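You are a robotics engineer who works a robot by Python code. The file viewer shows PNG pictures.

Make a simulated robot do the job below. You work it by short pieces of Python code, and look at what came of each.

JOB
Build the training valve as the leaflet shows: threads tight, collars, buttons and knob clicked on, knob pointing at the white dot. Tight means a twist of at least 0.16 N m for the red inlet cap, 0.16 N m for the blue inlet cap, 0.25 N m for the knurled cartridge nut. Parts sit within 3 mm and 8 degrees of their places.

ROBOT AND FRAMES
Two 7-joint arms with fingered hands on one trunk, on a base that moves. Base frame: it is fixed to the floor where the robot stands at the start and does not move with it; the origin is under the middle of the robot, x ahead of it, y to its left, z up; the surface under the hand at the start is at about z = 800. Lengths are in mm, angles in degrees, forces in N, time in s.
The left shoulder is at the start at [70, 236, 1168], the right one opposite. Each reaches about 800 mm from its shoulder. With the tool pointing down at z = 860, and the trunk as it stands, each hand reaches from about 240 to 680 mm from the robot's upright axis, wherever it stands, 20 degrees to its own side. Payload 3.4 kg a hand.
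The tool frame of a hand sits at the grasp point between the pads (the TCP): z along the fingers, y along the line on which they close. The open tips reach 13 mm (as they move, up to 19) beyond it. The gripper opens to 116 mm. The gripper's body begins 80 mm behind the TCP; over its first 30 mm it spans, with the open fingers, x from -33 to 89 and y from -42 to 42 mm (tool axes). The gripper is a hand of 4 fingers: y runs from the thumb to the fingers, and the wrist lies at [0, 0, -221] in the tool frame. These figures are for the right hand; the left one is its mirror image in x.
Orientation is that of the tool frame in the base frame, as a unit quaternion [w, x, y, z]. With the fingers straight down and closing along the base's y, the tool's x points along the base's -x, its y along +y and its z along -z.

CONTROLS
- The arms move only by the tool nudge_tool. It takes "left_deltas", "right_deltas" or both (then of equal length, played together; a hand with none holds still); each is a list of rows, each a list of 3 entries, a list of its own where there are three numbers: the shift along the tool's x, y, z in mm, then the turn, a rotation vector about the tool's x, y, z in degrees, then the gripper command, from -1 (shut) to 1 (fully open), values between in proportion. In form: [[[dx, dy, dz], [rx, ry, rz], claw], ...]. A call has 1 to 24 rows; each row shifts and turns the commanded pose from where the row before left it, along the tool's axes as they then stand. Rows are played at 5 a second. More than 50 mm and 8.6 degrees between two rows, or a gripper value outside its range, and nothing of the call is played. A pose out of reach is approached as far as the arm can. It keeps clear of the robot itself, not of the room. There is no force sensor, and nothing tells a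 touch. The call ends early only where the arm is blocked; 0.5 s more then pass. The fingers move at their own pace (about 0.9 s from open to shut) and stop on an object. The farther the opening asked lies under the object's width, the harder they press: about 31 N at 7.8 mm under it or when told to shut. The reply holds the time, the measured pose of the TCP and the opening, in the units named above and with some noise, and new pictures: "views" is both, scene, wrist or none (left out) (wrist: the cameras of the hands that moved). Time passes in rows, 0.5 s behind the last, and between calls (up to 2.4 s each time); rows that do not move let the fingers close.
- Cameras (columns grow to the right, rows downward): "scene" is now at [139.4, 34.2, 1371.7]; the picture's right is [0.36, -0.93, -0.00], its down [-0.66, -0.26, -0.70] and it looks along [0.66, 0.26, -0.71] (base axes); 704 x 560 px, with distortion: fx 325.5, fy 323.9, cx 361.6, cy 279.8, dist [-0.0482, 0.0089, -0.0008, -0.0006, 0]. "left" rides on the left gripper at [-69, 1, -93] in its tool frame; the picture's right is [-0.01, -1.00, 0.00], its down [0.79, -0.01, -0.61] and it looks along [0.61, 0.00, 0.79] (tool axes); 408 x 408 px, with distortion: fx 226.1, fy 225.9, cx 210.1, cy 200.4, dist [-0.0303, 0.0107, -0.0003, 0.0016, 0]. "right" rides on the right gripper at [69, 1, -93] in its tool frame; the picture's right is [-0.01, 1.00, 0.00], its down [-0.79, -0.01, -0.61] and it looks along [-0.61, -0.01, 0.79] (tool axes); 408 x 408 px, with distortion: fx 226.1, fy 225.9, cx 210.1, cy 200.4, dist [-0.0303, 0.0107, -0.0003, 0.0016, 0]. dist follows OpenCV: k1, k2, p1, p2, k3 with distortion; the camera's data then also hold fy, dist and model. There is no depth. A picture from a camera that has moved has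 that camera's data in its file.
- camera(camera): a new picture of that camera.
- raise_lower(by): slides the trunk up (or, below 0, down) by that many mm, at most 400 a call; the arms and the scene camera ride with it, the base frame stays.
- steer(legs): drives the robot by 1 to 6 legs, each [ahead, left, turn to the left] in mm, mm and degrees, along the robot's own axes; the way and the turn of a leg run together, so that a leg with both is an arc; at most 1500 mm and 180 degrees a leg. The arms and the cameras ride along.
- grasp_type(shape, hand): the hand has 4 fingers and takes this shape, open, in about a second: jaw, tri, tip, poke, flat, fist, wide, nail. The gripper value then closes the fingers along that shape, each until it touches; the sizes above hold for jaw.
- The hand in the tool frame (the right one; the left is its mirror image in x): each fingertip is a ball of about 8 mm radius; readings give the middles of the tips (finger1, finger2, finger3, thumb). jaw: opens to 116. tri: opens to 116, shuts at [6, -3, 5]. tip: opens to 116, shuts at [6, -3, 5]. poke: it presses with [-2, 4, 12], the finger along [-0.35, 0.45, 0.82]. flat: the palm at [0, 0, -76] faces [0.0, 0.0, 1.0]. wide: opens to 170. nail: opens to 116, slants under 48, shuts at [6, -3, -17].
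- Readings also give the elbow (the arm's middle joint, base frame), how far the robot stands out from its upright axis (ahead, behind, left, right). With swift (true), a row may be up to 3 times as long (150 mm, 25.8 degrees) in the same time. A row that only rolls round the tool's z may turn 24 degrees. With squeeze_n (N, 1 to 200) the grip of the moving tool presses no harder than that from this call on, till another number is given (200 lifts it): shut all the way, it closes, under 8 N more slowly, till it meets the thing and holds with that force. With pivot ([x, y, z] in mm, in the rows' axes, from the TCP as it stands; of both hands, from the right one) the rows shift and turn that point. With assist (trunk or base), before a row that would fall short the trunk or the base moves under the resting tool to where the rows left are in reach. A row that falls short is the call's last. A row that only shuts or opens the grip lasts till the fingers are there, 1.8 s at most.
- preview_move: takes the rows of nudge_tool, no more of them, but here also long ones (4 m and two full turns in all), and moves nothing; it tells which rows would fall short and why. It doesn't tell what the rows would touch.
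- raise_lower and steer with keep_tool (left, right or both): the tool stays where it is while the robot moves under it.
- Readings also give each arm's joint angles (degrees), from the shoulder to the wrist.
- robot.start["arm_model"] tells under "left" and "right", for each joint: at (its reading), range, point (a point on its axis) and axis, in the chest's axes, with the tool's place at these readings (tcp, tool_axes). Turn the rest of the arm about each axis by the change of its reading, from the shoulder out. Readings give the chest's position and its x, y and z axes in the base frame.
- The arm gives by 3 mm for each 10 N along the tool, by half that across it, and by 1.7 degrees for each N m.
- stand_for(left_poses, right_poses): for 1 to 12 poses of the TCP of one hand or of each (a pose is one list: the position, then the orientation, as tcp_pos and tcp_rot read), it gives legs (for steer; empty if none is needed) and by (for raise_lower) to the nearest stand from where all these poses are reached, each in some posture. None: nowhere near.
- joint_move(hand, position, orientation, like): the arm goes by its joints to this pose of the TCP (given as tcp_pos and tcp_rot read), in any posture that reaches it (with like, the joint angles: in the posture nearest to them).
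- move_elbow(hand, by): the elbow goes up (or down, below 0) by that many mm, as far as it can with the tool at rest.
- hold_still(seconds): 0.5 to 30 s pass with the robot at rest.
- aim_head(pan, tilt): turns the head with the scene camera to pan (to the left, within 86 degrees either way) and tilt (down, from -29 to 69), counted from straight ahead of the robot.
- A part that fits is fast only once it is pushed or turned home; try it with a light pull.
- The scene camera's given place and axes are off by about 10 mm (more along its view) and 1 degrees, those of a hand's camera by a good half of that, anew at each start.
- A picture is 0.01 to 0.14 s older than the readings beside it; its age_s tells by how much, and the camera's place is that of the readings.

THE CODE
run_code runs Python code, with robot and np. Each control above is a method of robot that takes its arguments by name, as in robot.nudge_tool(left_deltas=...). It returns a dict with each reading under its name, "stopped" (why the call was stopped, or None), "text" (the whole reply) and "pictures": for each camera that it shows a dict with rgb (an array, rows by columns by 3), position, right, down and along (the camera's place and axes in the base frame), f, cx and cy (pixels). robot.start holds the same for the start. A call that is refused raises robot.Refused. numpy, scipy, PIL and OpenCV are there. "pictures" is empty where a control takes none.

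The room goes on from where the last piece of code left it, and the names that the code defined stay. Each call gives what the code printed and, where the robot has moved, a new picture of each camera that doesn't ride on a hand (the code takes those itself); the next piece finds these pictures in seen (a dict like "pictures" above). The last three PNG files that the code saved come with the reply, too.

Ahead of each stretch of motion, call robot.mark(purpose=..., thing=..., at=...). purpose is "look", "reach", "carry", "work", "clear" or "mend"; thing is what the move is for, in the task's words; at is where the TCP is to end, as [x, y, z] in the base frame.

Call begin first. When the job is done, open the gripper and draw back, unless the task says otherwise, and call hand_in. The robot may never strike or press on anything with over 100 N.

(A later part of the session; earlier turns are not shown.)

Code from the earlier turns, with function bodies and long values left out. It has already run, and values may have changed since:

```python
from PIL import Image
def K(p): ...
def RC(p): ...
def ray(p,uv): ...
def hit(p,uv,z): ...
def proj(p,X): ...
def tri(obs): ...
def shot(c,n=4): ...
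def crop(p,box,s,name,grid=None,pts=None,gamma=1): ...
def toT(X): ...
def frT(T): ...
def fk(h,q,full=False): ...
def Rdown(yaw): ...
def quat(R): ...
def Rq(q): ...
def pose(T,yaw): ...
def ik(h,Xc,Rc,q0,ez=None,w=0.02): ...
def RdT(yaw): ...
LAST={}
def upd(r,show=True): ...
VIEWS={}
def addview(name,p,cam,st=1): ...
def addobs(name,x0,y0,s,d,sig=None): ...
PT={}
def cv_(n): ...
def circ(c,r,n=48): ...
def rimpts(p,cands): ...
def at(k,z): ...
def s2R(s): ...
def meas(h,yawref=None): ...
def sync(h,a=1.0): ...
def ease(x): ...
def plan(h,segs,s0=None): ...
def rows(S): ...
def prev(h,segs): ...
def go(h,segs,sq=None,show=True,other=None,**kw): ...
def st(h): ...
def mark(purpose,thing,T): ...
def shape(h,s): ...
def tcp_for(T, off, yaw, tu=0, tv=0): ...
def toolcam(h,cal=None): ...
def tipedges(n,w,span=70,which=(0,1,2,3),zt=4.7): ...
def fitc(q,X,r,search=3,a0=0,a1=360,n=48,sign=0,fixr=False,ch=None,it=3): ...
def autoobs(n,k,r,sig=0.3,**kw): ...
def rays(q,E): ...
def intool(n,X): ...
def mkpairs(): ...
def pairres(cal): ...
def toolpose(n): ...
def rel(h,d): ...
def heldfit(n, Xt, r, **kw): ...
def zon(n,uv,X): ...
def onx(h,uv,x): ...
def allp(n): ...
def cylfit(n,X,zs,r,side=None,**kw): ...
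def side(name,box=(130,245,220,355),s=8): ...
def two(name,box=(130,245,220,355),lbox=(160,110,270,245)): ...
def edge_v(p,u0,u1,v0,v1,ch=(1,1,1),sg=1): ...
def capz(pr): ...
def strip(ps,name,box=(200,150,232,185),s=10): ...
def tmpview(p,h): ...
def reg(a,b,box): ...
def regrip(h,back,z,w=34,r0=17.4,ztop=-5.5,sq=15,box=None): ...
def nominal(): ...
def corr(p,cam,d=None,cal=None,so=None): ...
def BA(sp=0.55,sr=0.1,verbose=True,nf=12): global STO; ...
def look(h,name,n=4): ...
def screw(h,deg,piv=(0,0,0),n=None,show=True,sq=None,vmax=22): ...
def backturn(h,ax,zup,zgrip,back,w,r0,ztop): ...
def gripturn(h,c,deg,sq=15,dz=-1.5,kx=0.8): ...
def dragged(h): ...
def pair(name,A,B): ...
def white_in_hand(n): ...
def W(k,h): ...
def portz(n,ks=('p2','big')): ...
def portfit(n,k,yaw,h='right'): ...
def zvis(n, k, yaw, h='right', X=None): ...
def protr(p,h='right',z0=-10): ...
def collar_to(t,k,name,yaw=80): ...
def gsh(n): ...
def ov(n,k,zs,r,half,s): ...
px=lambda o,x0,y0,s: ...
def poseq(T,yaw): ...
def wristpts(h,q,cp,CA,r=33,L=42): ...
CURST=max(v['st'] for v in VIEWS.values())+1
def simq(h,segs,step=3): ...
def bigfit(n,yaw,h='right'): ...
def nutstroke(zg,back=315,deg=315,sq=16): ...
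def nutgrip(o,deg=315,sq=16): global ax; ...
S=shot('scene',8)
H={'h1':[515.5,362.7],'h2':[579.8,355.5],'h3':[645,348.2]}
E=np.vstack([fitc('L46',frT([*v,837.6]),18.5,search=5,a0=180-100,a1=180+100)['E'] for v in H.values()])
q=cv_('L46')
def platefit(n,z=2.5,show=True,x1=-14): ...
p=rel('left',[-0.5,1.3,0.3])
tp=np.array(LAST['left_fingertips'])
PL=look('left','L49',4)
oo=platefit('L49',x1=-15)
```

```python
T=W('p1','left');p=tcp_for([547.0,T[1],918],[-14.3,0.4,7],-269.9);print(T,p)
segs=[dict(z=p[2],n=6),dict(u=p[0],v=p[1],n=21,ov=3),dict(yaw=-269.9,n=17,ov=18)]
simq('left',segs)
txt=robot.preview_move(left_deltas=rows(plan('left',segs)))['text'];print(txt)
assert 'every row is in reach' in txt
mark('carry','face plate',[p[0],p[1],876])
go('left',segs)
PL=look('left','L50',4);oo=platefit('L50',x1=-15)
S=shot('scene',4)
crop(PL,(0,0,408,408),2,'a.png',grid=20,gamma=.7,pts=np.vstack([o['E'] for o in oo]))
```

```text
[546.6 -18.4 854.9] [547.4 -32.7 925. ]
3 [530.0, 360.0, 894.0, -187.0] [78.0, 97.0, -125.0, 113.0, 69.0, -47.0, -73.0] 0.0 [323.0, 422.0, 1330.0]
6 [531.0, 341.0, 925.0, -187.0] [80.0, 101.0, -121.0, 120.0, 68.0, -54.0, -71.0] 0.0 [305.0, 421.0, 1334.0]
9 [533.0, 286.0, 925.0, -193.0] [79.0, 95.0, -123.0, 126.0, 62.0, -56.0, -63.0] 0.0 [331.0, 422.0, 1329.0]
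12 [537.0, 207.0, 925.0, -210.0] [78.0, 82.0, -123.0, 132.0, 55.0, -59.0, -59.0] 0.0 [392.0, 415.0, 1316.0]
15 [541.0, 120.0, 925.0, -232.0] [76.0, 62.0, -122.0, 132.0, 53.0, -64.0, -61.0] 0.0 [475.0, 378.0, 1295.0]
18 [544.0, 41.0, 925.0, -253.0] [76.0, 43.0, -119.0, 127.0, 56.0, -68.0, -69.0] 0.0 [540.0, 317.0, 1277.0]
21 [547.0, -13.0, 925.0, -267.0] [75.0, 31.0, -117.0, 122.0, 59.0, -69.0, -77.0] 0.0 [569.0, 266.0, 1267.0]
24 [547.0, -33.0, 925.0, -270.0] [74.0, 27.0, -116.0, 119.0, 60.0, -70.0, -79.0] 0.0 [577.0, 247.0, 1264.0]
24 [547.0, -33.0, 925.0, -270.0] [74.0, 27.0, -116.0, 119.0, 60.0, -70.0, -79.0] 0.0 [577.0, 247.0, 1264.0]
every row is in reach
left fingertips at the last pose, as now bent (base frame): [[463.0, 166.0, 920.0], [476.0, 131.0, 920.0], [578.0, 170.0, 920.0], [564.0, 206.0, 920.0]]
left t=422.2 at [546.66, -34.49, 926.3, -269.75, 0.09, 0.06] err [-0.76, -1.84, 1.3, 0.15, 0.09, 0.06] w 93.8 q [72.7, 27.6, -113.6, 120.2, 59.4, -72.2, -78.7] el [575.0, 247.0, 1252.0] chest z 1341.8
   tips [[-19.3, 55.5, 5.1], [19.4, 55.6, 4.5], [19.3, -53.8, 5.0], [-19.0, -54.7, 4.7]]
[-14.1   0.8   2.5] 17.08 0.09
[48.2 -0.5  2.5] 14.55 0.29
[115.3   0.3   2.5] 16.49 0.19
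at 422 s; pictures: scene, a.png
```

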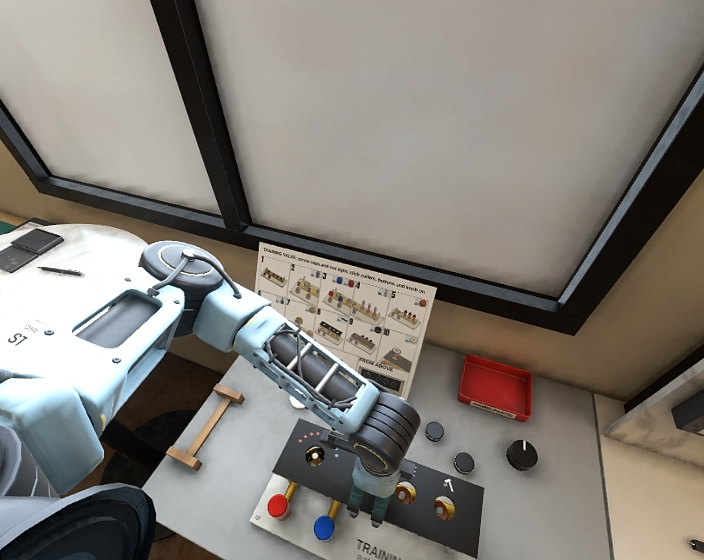

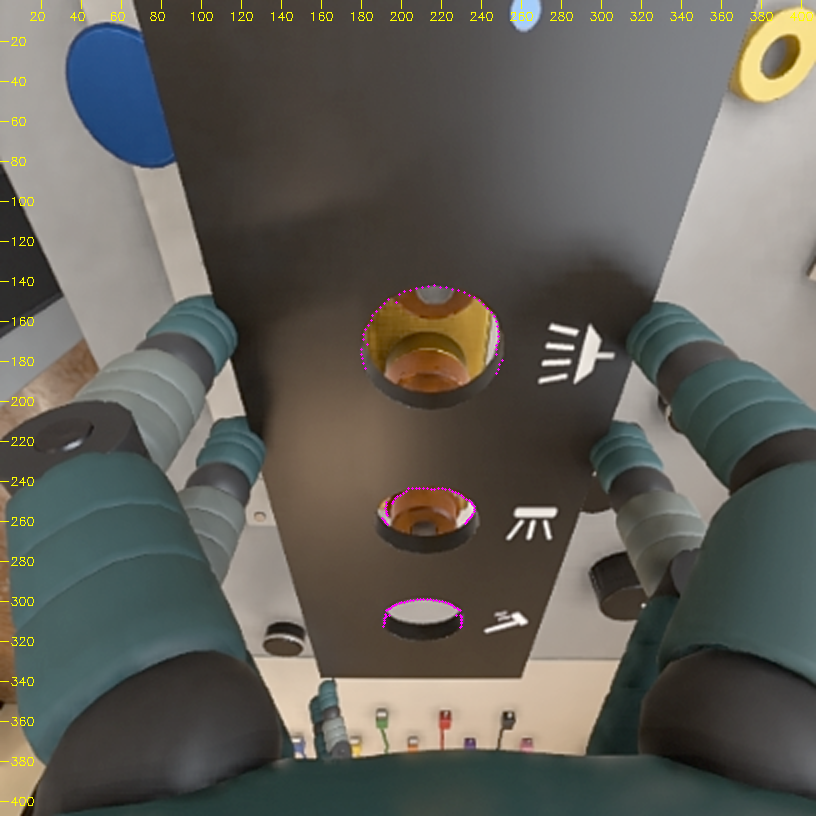

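```python
go('left',[dict(dv=0.8,z=886.5,n=8)])
PL=look('left','L51',6)
S=shot('scene',8);addview('S8',S,'scene',CURST)
crop(PL,(165,125,265,335),5,'a.png',grid=10,gamma=.7)
crop(S,(260,410,500,560),6,'b.png',gamma=.8)
```

```text
left t=424.3 at [547.23, -30.84, 887.8, -269.75, 0.16, -0.03] err [-0.2, 1.01, 1.3, 0.15, 0.16, -0.03] w 93.8 q [68.8, 26.4, -116.3, 115.0, 55.2, -68.5, -79.5] el [569.0, 244.0, 1239.0] chest z 1341.9
   tips [[-19.3, 55.5, 5.1], [19.4, 55.6, 4.5], [19.3, -53.8, 5.0], [-19.0, -54.7, 4.7]]
at 424 s; pictures: scene, a.png, b.png
```

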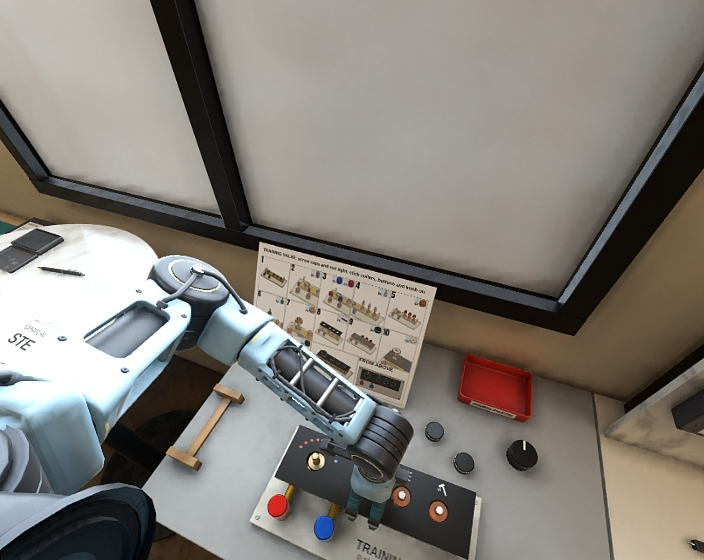

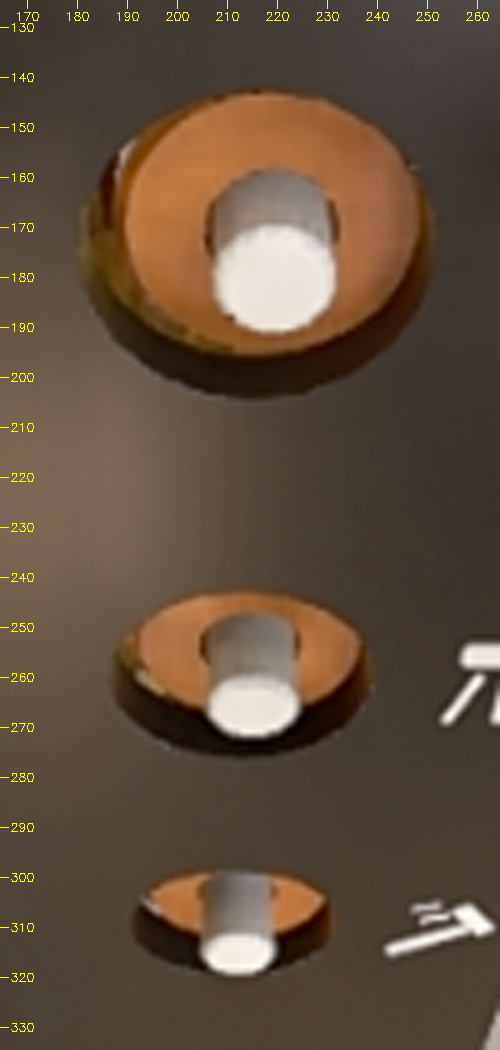

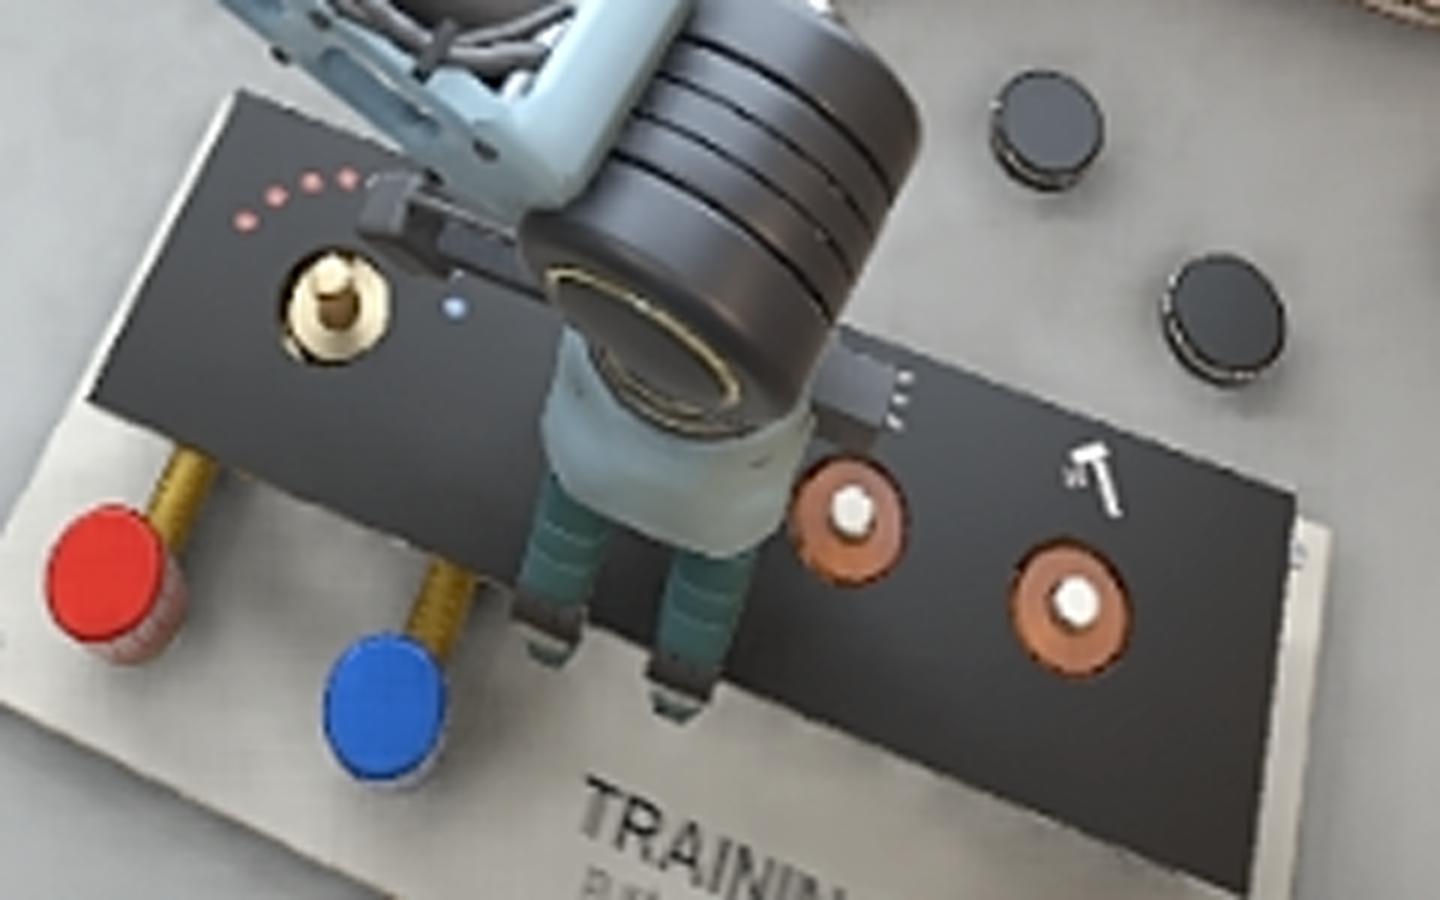

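```python
def platecheck(n,zc):
    E=[]
    for i,x in enumerate((-14.1,50.9,115.9)):
        h=heldfit(n,[x,0.6,2.5],17.15,search=2.5,a0=-21-75,a1=-21+75,fixr=True,ch=(-1,0,1))
        hf=heldfit(n,[x,0.6,2.5],17.15,search=2,a0=159-70,a1=159+70,fixr=True,sign=1)
        s=heldfit(n,[x+2,-1,zc-10.5],5.4,search=4,sign=-1)
        c=heldfit(n,[s['t'][0],s['t'][1],zc],6.9,search=2.5,a0=-21-100,a1=-21+100,fixr=True,ch=(1,0,-1))
        print('hole',h['t'],'far',hf['t'],'stem',s['t'],round(s['r'],2),'collar',c['t'],round(c['res'],2));E+=[h['E'],hf['E'],s['E'],c['E']]
    return np.vstack(E)
E=platecheck('L51',10.5)
c=heldfit('L51',[-12,-1,10.5],15.3,search=3,a0=-21+40,a1=-21+200,ch=(-1,-1,0));print(c['t'],c['r'])
crop(PL,(165,135,265,325),6,'a.png',grid=10,gamma=.7,pts=np.r_[E,c['E']])
for k,z,r in (('big',876,15.5),('p2',877,15.3),('p3',877,15.3)):
    a=fitc('S8',at(k,z),r,search=2,ch=(-1,0,0));print(k,a['T'],a['r'])
q=cv_('S8')
for X,Y in ((238,88),(88,400),(1296,495)): print(toT(hit(q,np.array([260+X/6-.5,410+Y/6-.5]),885.3)))
```

```text
hole [-13.7   0.5   2.5] far [-13.9   0.7   2.5] stem [-13.2  -1.    0. ] 5.88 collar [-12.6  -1.   10.5] 0.08
hole [50.8  0.5  2.5] far [50.5  0.5  2.5] stem [52.7 -1.   0. ] 6.06 collar [53.2 -0.8 10.5] 0.06
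hole [115.3   0.2   2.5] far [115.    0.5   2.5] stem [119.7  -0.8   0. ] 6.25 collar [121.2  -0.5  10.5] 0.2
[-12.5  -1.3  10.5] 15.338824990241994
big [547.1  81.6 876. ] 15.027816330421947
p2 [547.  -83.5 877. ] 15.140006015024166
p3 [ 546.8 -149.1  877. ] 15.144513637518411
[594.1 140.6 885.3]
[494.5 138.4 885.3]
[ 595.7 -204.3  885.3]
at 424 s; pictures: a.png
```

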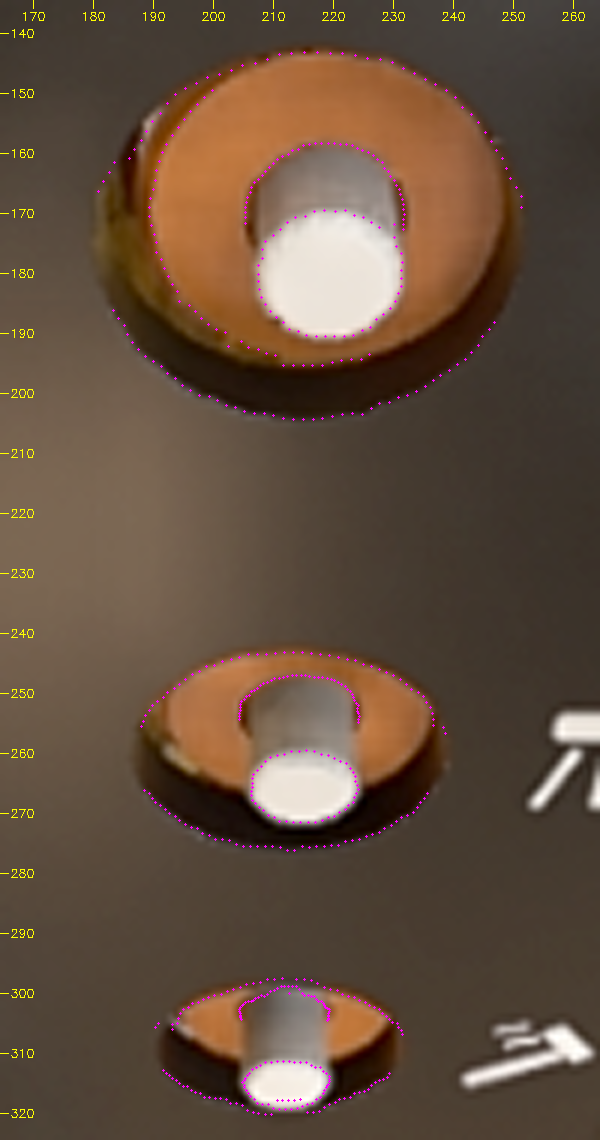

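```python
p=rel('left',[1.3,-1.6,0])
go('left',[dict(u=p[0],v=p[1],dyaw=-0.37,n=2),dict(dz=-3,n=2,ov=1)])
PL=look('left','L52',6)
E=platecheck('L52',7.5)
crop(PL,(165,135,265,325),6,'a.png',grid=10,gamma=.7)
```

```text
left t=425.3 at [547.76, -32.23, 883.5, -270.32, 0.25, 0.03] err [-1.27, 0.92, 0.0, -0.05, 0.25, 0.03] w 93.8 q [68.4, 25.7, -116.4, 113.7, 55.3, -68.1, -80.4] el [569.0, 241.0, 1235.0] chest z 1341.8
   tips [[-19.3, 55.5, 5.1], [19.4, 55.6, 4.5], [19.3, -53.8, 5.0], [-19.0, -54.7, 4.7]]
hole [-13.8   0.7   2.5] far [-14.    0.8   2.5] stem [-14.    0.8  -3. ] 5.91 collar [-13.7   0.8   7.5] 0.07
hole [50.9  0.4  2.5] far [50.9  0.6  2.5] stem [52.9  0.4 -3. ] 6.17 collar [52.9  0.5  7.5] 0.05
hole [116.    0.2   2.5] far [115.7   0.2   2.5] stem [121.1   0.2  -3. ] 6.25 collar [120.6   0.1   7.5] 0.13
at 425 s; pictures: scene, a.png
```

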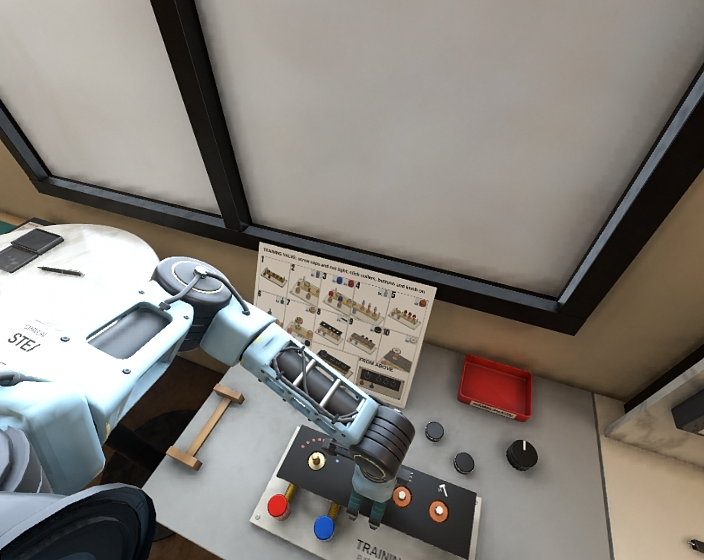

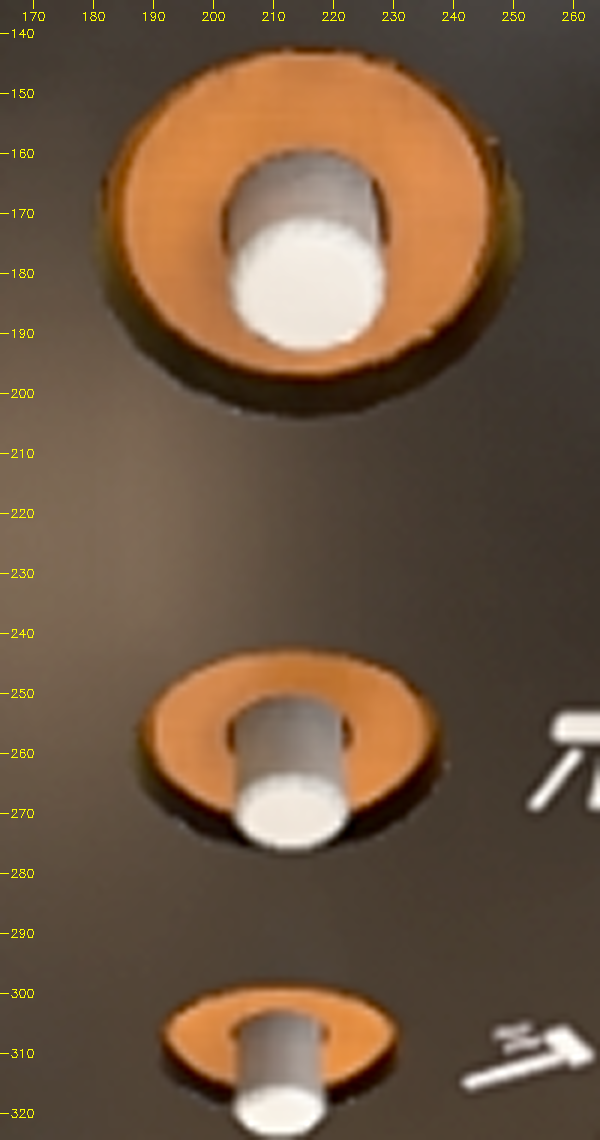

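```python
go('left',[dict(dz=-9,n=6),dict(n=1)])
PL=look('left','L53',6)
E=platecheck('L53',-0.8)
crop(PL,(165,135,265,335),6,'a.png',grid=10,gamma=.7)
S=shot('scene',6);crop(S,(260,410,500,560),6,'b.png',gamma=.8)
PR=shot('right',4);crop(PR,(110,270,310,390),6,'c.png',gamma=.8)
```

```text
left t=426.8 at [545.57, -32.88, 880.4, -270.25, 0.0, 0.0] err [-3.46, 0.27, 5.9, 0.02, 0.0, 0.0] w 93.7 q [67.9, 25.5, -116.6, 113.0, 54.8, -67.6, -80.5] el [569.0, 244.0, 1235.0] chest z 1341.5
   tips [[-19.3, 55.5, 5.1], [19.4, 55.6, 4.5], [19.3, -53.8, 5.0], [-19.0, -54.7, 4.7]]
hole [-13.7   0.9   2.5] far [-13.5   0.8   2.5] stem [-15.8  -0.2 -11.3] 6.19 collar [-16.4   0.2  -0.8] 0.1
hole [51.9  0.7  2.5] far [52.2  0.4  2.5] stem [ 46.5  -0.4 -11.3] 5.45 collar [47.  -0.2 -0.8] 0.13
numpy/_core/fromnumeric.py:3860: RuntimeWarning: Mean of empty slice.
  return _methods._mean(a, axis=axis, dtype=dtype,
numpy/_core/_methods.py:144: RuntimeWarning: invalid value encountered in scalar divide
  ret = ret.dtype.type(ret / rcount)
Traceback (most recent call last):
  File "code154", line 6, in platecheck
    s=heldfit(n,[x+2,-1,zc-10.5],5.4,search=4,sign=-1)
  File "code21", line 6, in heldfit
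    o=fitc(q,F@np.array(Xt,float),r,**kw);o['t']=F@o['c'];return o
  File "code17", line 19, in fitc
    D=rays(q,E);Hh=q['position']+D*((X[2]-q['position'][2])/D[:,2])[:,None]
  File "code18", line 3, in rays
    nn=cv2.undistortPoints(np.array(E,float).reshape(-1,1,2),K(q),np.array(q['dist'],float)).reshape(-1,2);d=np.c_[nn,np.ones(len(nn))]@RC(q).T;return d/np.linalg.norm(d,axis=1)[:,None]
       ~~~~~~~~~~~~~~~~~~~^^^^^^^^^^^^^^^^^^^^^^^^^^^^^^^^^^^^^^^^^^^^^^^^^^^^^^^^^^^^^^^^^^
cv2.error: OpenCV(4.12.0) /io/opencv/modules/calib3d/src/undistort.dispatch.cpp:347: error: (-215:Assertion failed) CV_IS_MAT(_src) && CV_IS_MAT(_dst) && (_src->rows == 1 || _src->cols == 1) && (_dst->rows == 1 || _dst->cols == 1) && _src->cols + _src->rows - 1 == _dst->rows + _dst->cols - 1 && (CV_MAT_TYPE(_src->type) == CV_32FC2 || CV_MAT_TYPE(_src->type) == CV_64FC2) && (CV_MAT_TYPE(_dst->type) == CV_32FC2 || CV_MAT_TYPE(_dst->type) == CV_64FC2) in function 'cvUndistortPointsInternal'
at 427 s; pictures: scene
```

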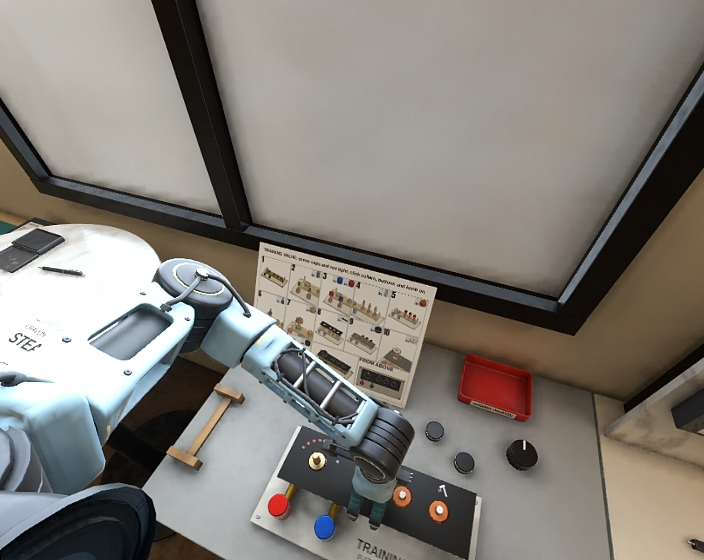

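```python
Image.fromarray(np.hstack([crop(VIEWS[n]['p'],(165,135,265,335),6,None,grid=10,gamma=.7) for n in ('L52','L53')])).save('a.png')
S=shot('scene',6);crop(S,(260,410,500,560),6,'b.png',gamma=.8)
PR=shot('right',4);crop(PR,(110,270,310,390),6,'c.png',gamma=.8)
```

```text
at 427 s; pictures: a.png, b.png, c.png
```

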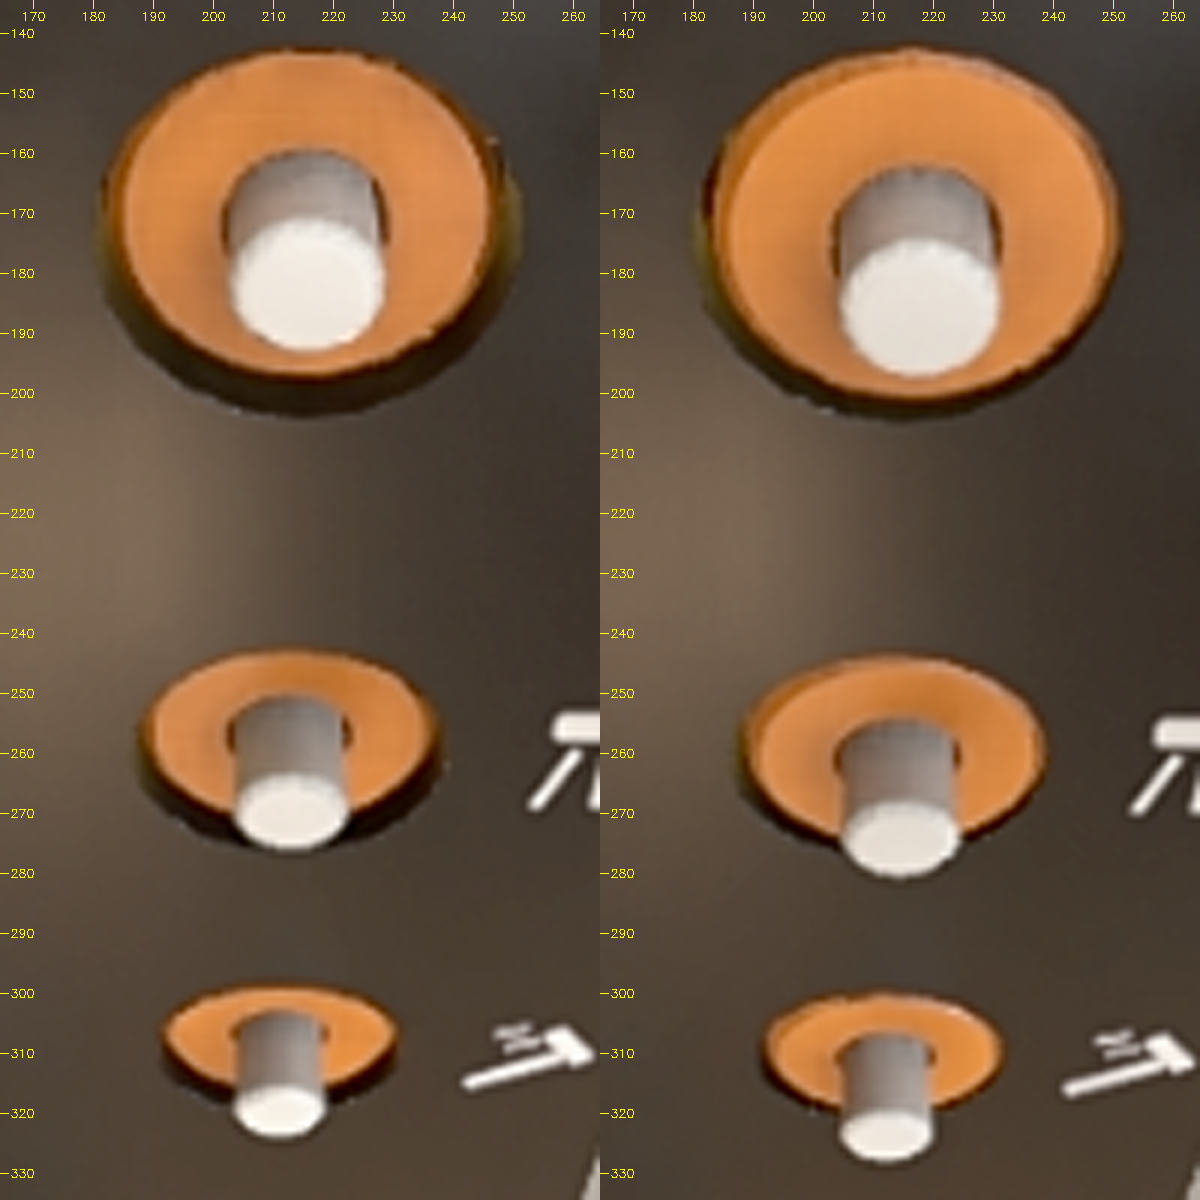

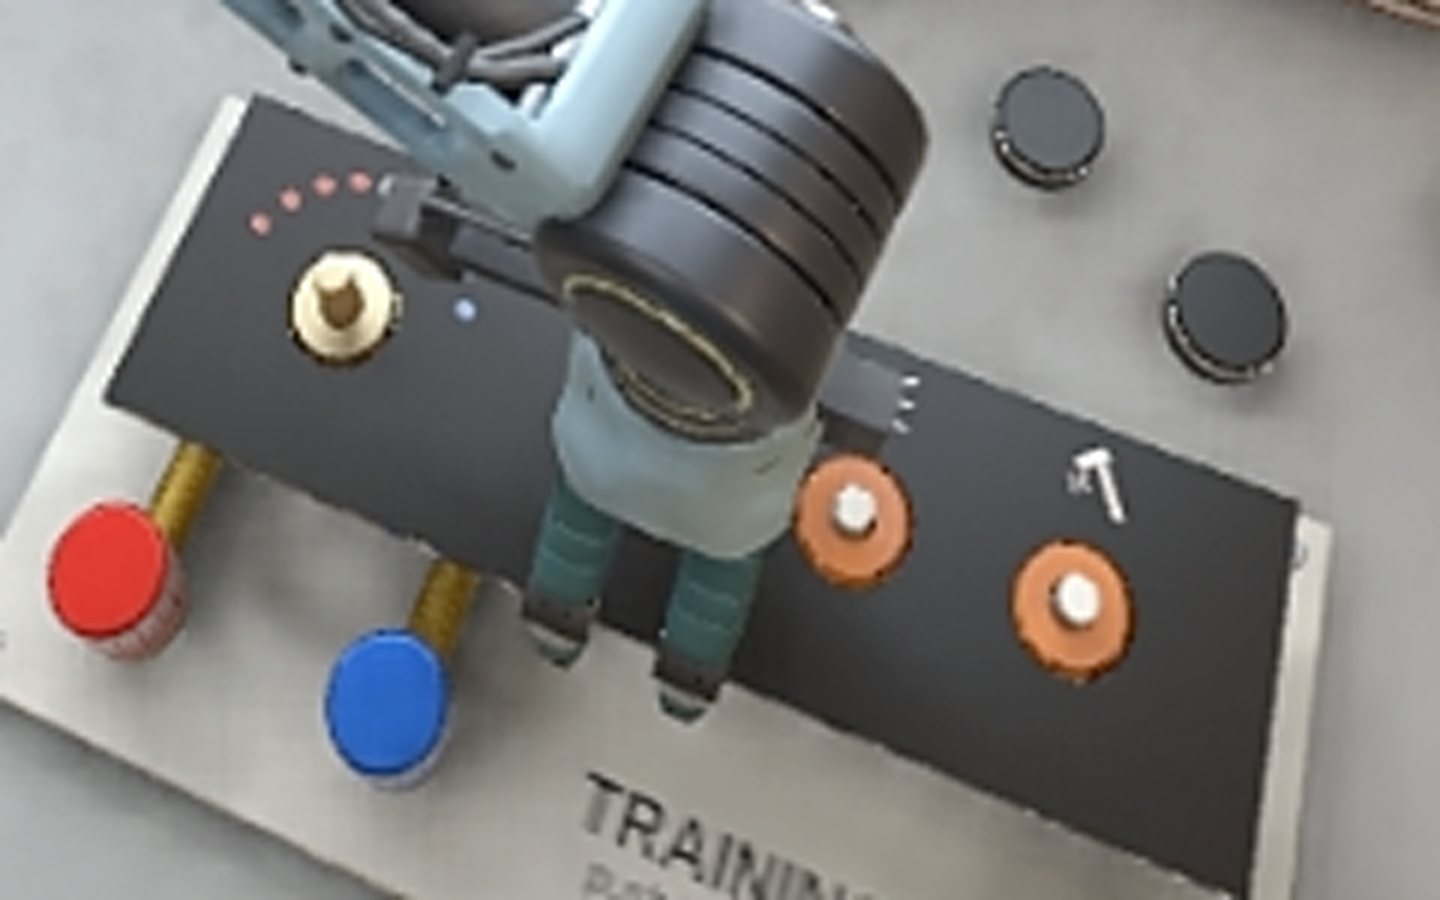

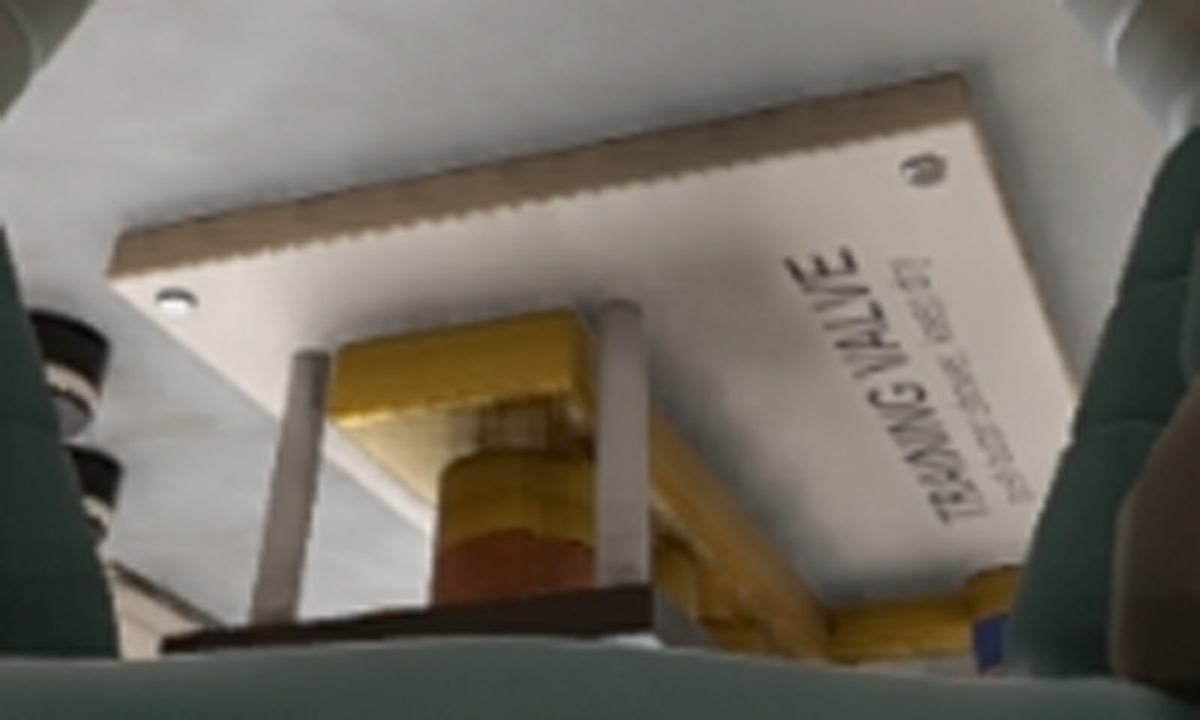

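```python
PR=look('right','R47',8)
q=cv_('R47');q0=cv_('R46')
ptsF=[frT([497.3,-205.5,z]) for z in (869,873,877)]+[frT([596.9,-205.5,z]) for z in (869,873,877)]+[PT['pFR'],PT['pBR'],PT['sFR'],PT['sBR']]
a=crop(q0,(125,340,235,385),12,None,gamma=.6,pts=proj(q0,np.array(ptsF)));b=crop(q,(125,340,235,385),12,None,gamma=.6,pts=proj(q,np.array(ptsF)))
Image.fromarray(np.vstack([a,b])).save('a.png')
print(proj(q,np.array(ptsF)).round(1),proj(q0,np.array(ptsF)).round(1))
addview('S9',S,'scene',CURST);qs=cv_('S9')
for z in (873,877,880):
  print(z,[toT(hit(qs,np.array([260+X/6-.5,410+Y/6-.5]),z)) for X,Y in ((251,94),(106,402),(1298,503))])
print(toT(hit(qs,np.array([260+1073/6-.5,410+612/6-.5]),877)),toT(hit(qs,np.array([260+107/6-.5,410+572/6-.5]),864)))
```

```text
[[216.8 364.4]
 [216.8 368.8]
 [216.9 373.4]
 [136.4 373.3]
 [135.5 377.5]
 [134.6 381.7]
 [212.5 371.2]
 [153.7 377.4]
 [262.7 296.7]
 [138.6 318.9]] [[216.1 364.2]
 [216.1 368.7]
 [216.2 373.2]
 [135.6 373.3]
 [134.7 377.5]
 [133.8 381.8]
 [211.8 371.1]
 [153.  377.5]
 [262.  296.4]
 [137.9 318.8]]
873 [array([596.3, 139.9, 873. ]), array([496.5, 137.2, 873. ]), array([ 596.3, -207.6,  873. ])]
877 [array([595.1, 138.7, 877. ]), array([496. , 136.1, 877. ]), array([ 595.2, -206.7,  877. ])]
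880 [array([594.2, 137.9, 880. ]), array([495.5, 135.2, 880. ]), array([ 594.3, -206.1,  880. ])]
[ 545.3 -149.5  877. ] [458.2 116.4 864. ]
at 427 s; pictures: a.png
```

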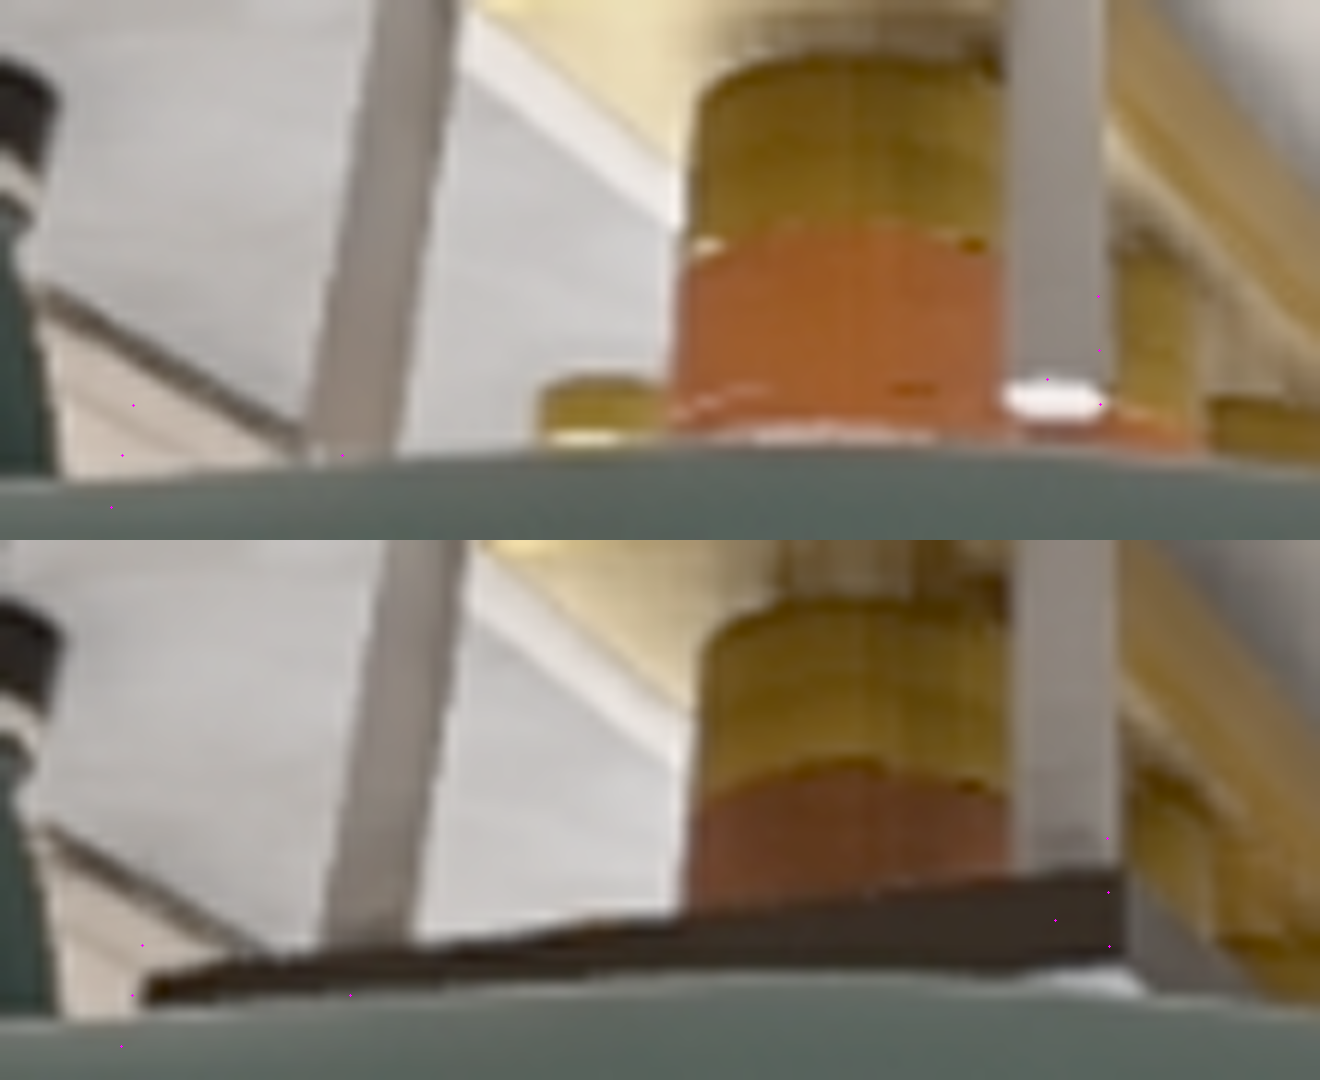

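```python
d=W('disc','left');print(d)
mark('clear','face plate',[547,-33,930])
go('left',[dict(u=547.6,z=878.5,n=1),dict(w=116,n=1),dict(z=932,n=6)])
PL=look('left','L54',5)
mark('reach','white disc',[d[0]-6,d[1],858])
go('left',[dict(u=d[0]-4,v=d[1],yaw=-255,w=60,n=13),dict(z=858,n=7,ov=4)])
PL2=look('left','L55',5)
S=shot('scene',8);addview('S10',S,'scene',CURST)
crop(PL,(100,0,330,330),3,'a.png',gamma=.7);crop(S,(260,410,500,560),6,'b.png',gamma=.8);crop(PL2,(0,0,408,408),2,'c.png',grid=20)
```

```text
[674.7 190.3 812. ]
left t=429.8 at [547.11, -32.51, 932.6, -270.25, 0.19, 0.13] err [-0.49, 0.63, 0.6, 0.02, 0.19, 0.13] w 115.4 q [73.6, 27.7, -113.7, 120.9, 60.2, -72.4, -79.0] el [575.0, 250.0, 1263.0] chest z 1344.2
   tips [[-18.6, 66.3, 4.6], [19.3, 66.7, 5.7], [19.0, -66.4, 4.6], [-19.0, -66.0, 3.7]]
left t=433.8 at [668.7, 192.03, 858.7, -255.25, 0.16, -0.01] err [-2.04, 1.76, 0.7, -0.25, 0.16, -0.01] w 59.9 q [71.9, 54.6, -116.2, 96.6, 70.9, -51.6, -113.6] el [502.0, 355.0, 1278.0] chest z 1345.1
   tips [[-18.7, 38.2, 4.5], [19.5, 37.7, 5.1], [19.2, -37.3, 4.2], [-19.3, -38.5, 4.2]]
at 434 s; pictures: scene, a.png, b.png, c.png
```

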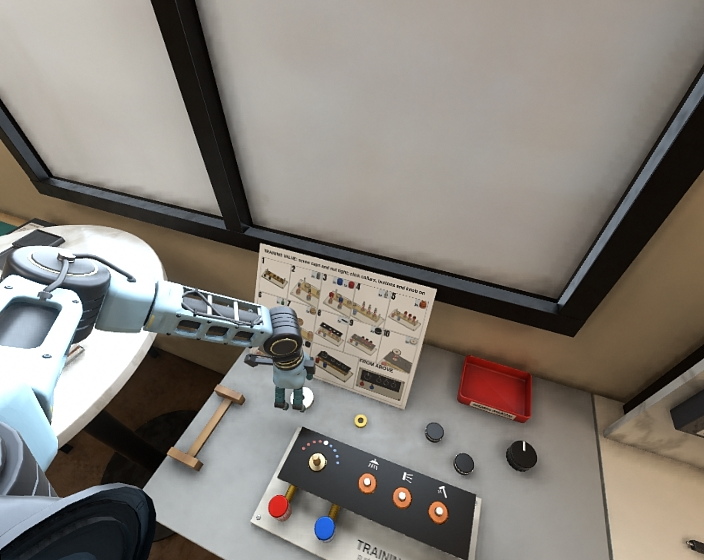

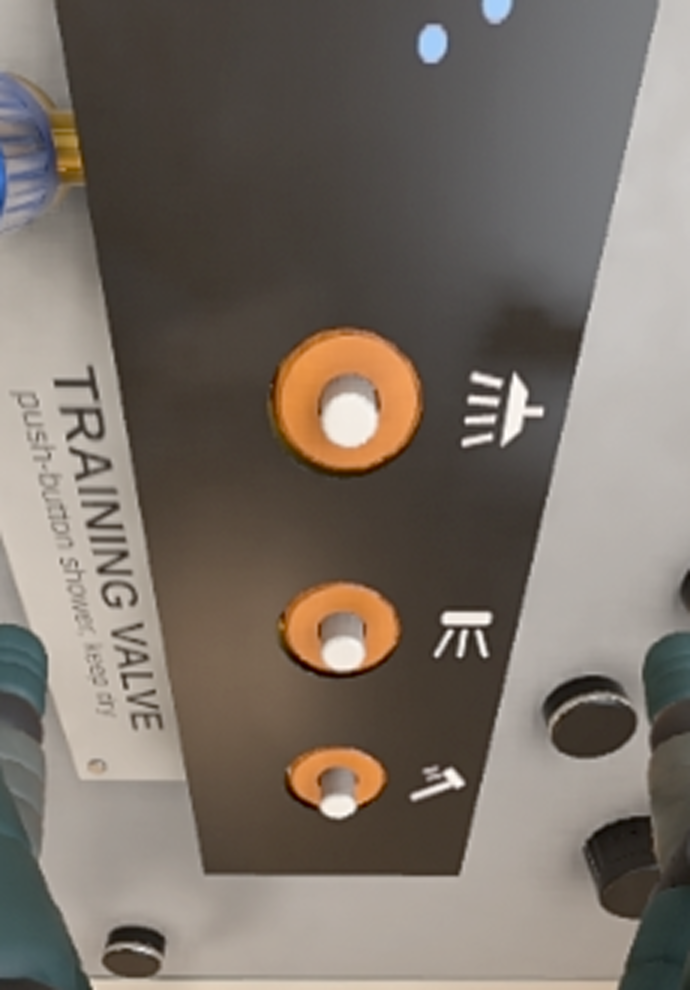

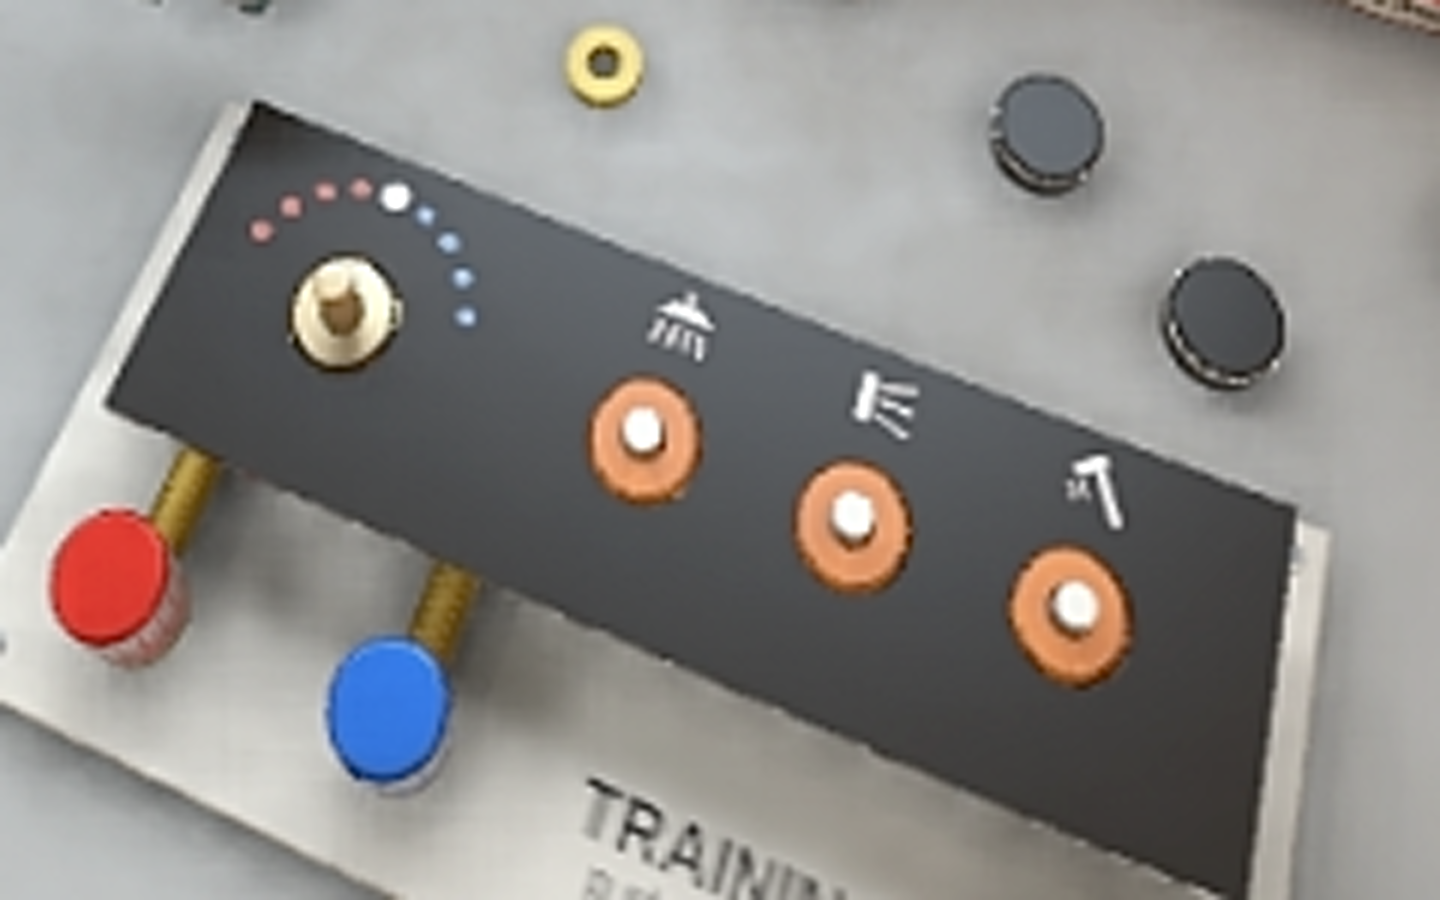

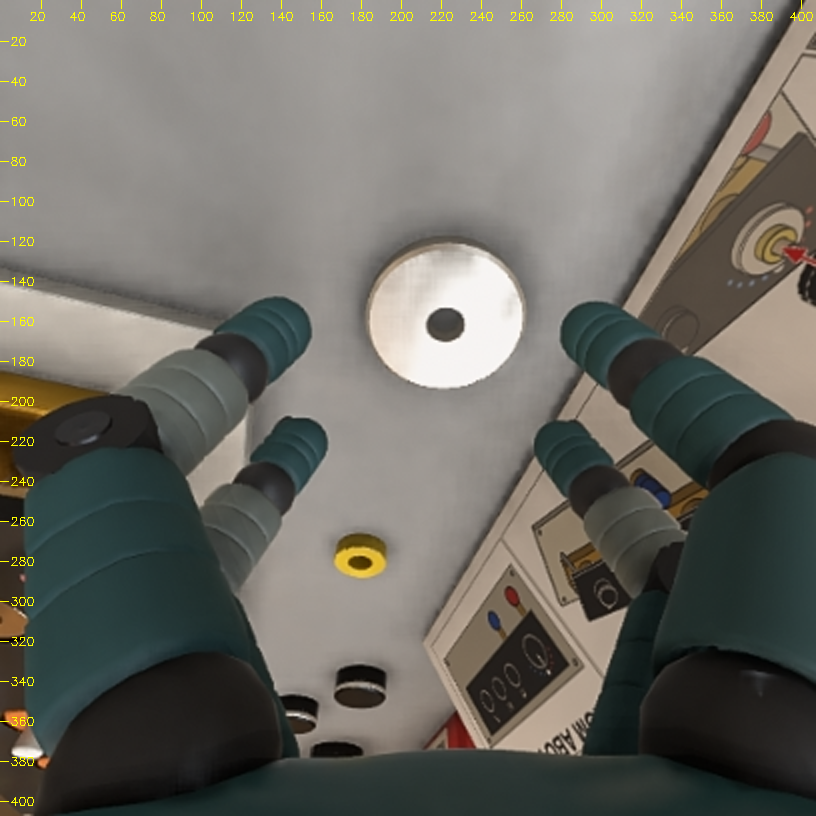

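```python
l54=px({'b0':(432,43),'b1':(497,4),'cR':(461,874),'s1':(348,420),'s2':(342,655),'s3':(337,804)},100,0,3);s10=px({'b0':(466,317),'b1':(464,277),'cR':(1297,510),'s1':(642,430),'s2':(852,514),'s3':(1075,605)},260,410,6)
for k in l54:
    X=tri([(cv_('L54'),l54[k]),(cv_('S10'),s10[k])]);print(k,toT(X[0]),np.round(X[1],1).tolist())
print('white dot',toT(hit(cv_('S10'),np.array([260+395/6-.5,410+197/6-.5]),876)),'boss',toT(hit(cv_('S10'),np.array([260+345/6-.5,410+313/6-.5]),876)))
P=look('right','R48',6)
for z in (814,816,818):
    o=fitc('R48',at('btn3',z),18,search=5,a0=70-100,a1=70+100,sign=1);print(o['T'],o['r'],o['res'],intool('R48',o['c']))
ob=fitc('R48',at('btn3',800.8),17.5,search=3,a0=250-50,a1=250+50,sign=1,fixr=True);print('bottom',ob['T'],intool('R48',ob['c']))
crop(P,(175,95,270,185),10,'a.png',grid=10,gamma=.6,pts=np.r_[o['E'],ob['E']])
crop(PL2,(140,255,220,365),9,'b.png',grid=10,gamma=.6)
```

```text
b0 [560.4  46.2 870.1] [[0.5, 0.9], [-0.2, 0.1]]
b1 [571.7  51.9 867.5] [[0.6, 0.9], [-0.2, 0.1]]
cR [ 596.3 -207.5  875.7] [[-0.5, -0.1], [0.1, -0.4]]
s1 [546.8 -17.9 884.8] [[0.2, 0.1], [-0.0, 0.1]]
s2 [546.9 -82.7 887.3] [[0.1, 0.0], [-0.0, 0.0]]
s3 [ 546.8 -148.5  886.6] [[0.1, 0.0], [-0.0, 0.1]]
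white dot [584.4  81.  876. ] boss [546.9  80.8 876. ]
[ 419.7 -412.6  814. ] 19.639800571412916 0.06690848600074442 [ 4.7 10.7 45.5]
[ 419.5 -413.5  816. ] 19.34777420333204 0.06449912557696198 [ 5.6 10.5 43.5]
[ 419.3 -414.4  818. ] 19.05844649181532 0.06155641484936191 [ 6.5 10.4 41.5]
bottom [ 419.  -410.4  800.8] [ 3.  12.1 58.8]
at 434 s; pictures: a.png, b.png
```

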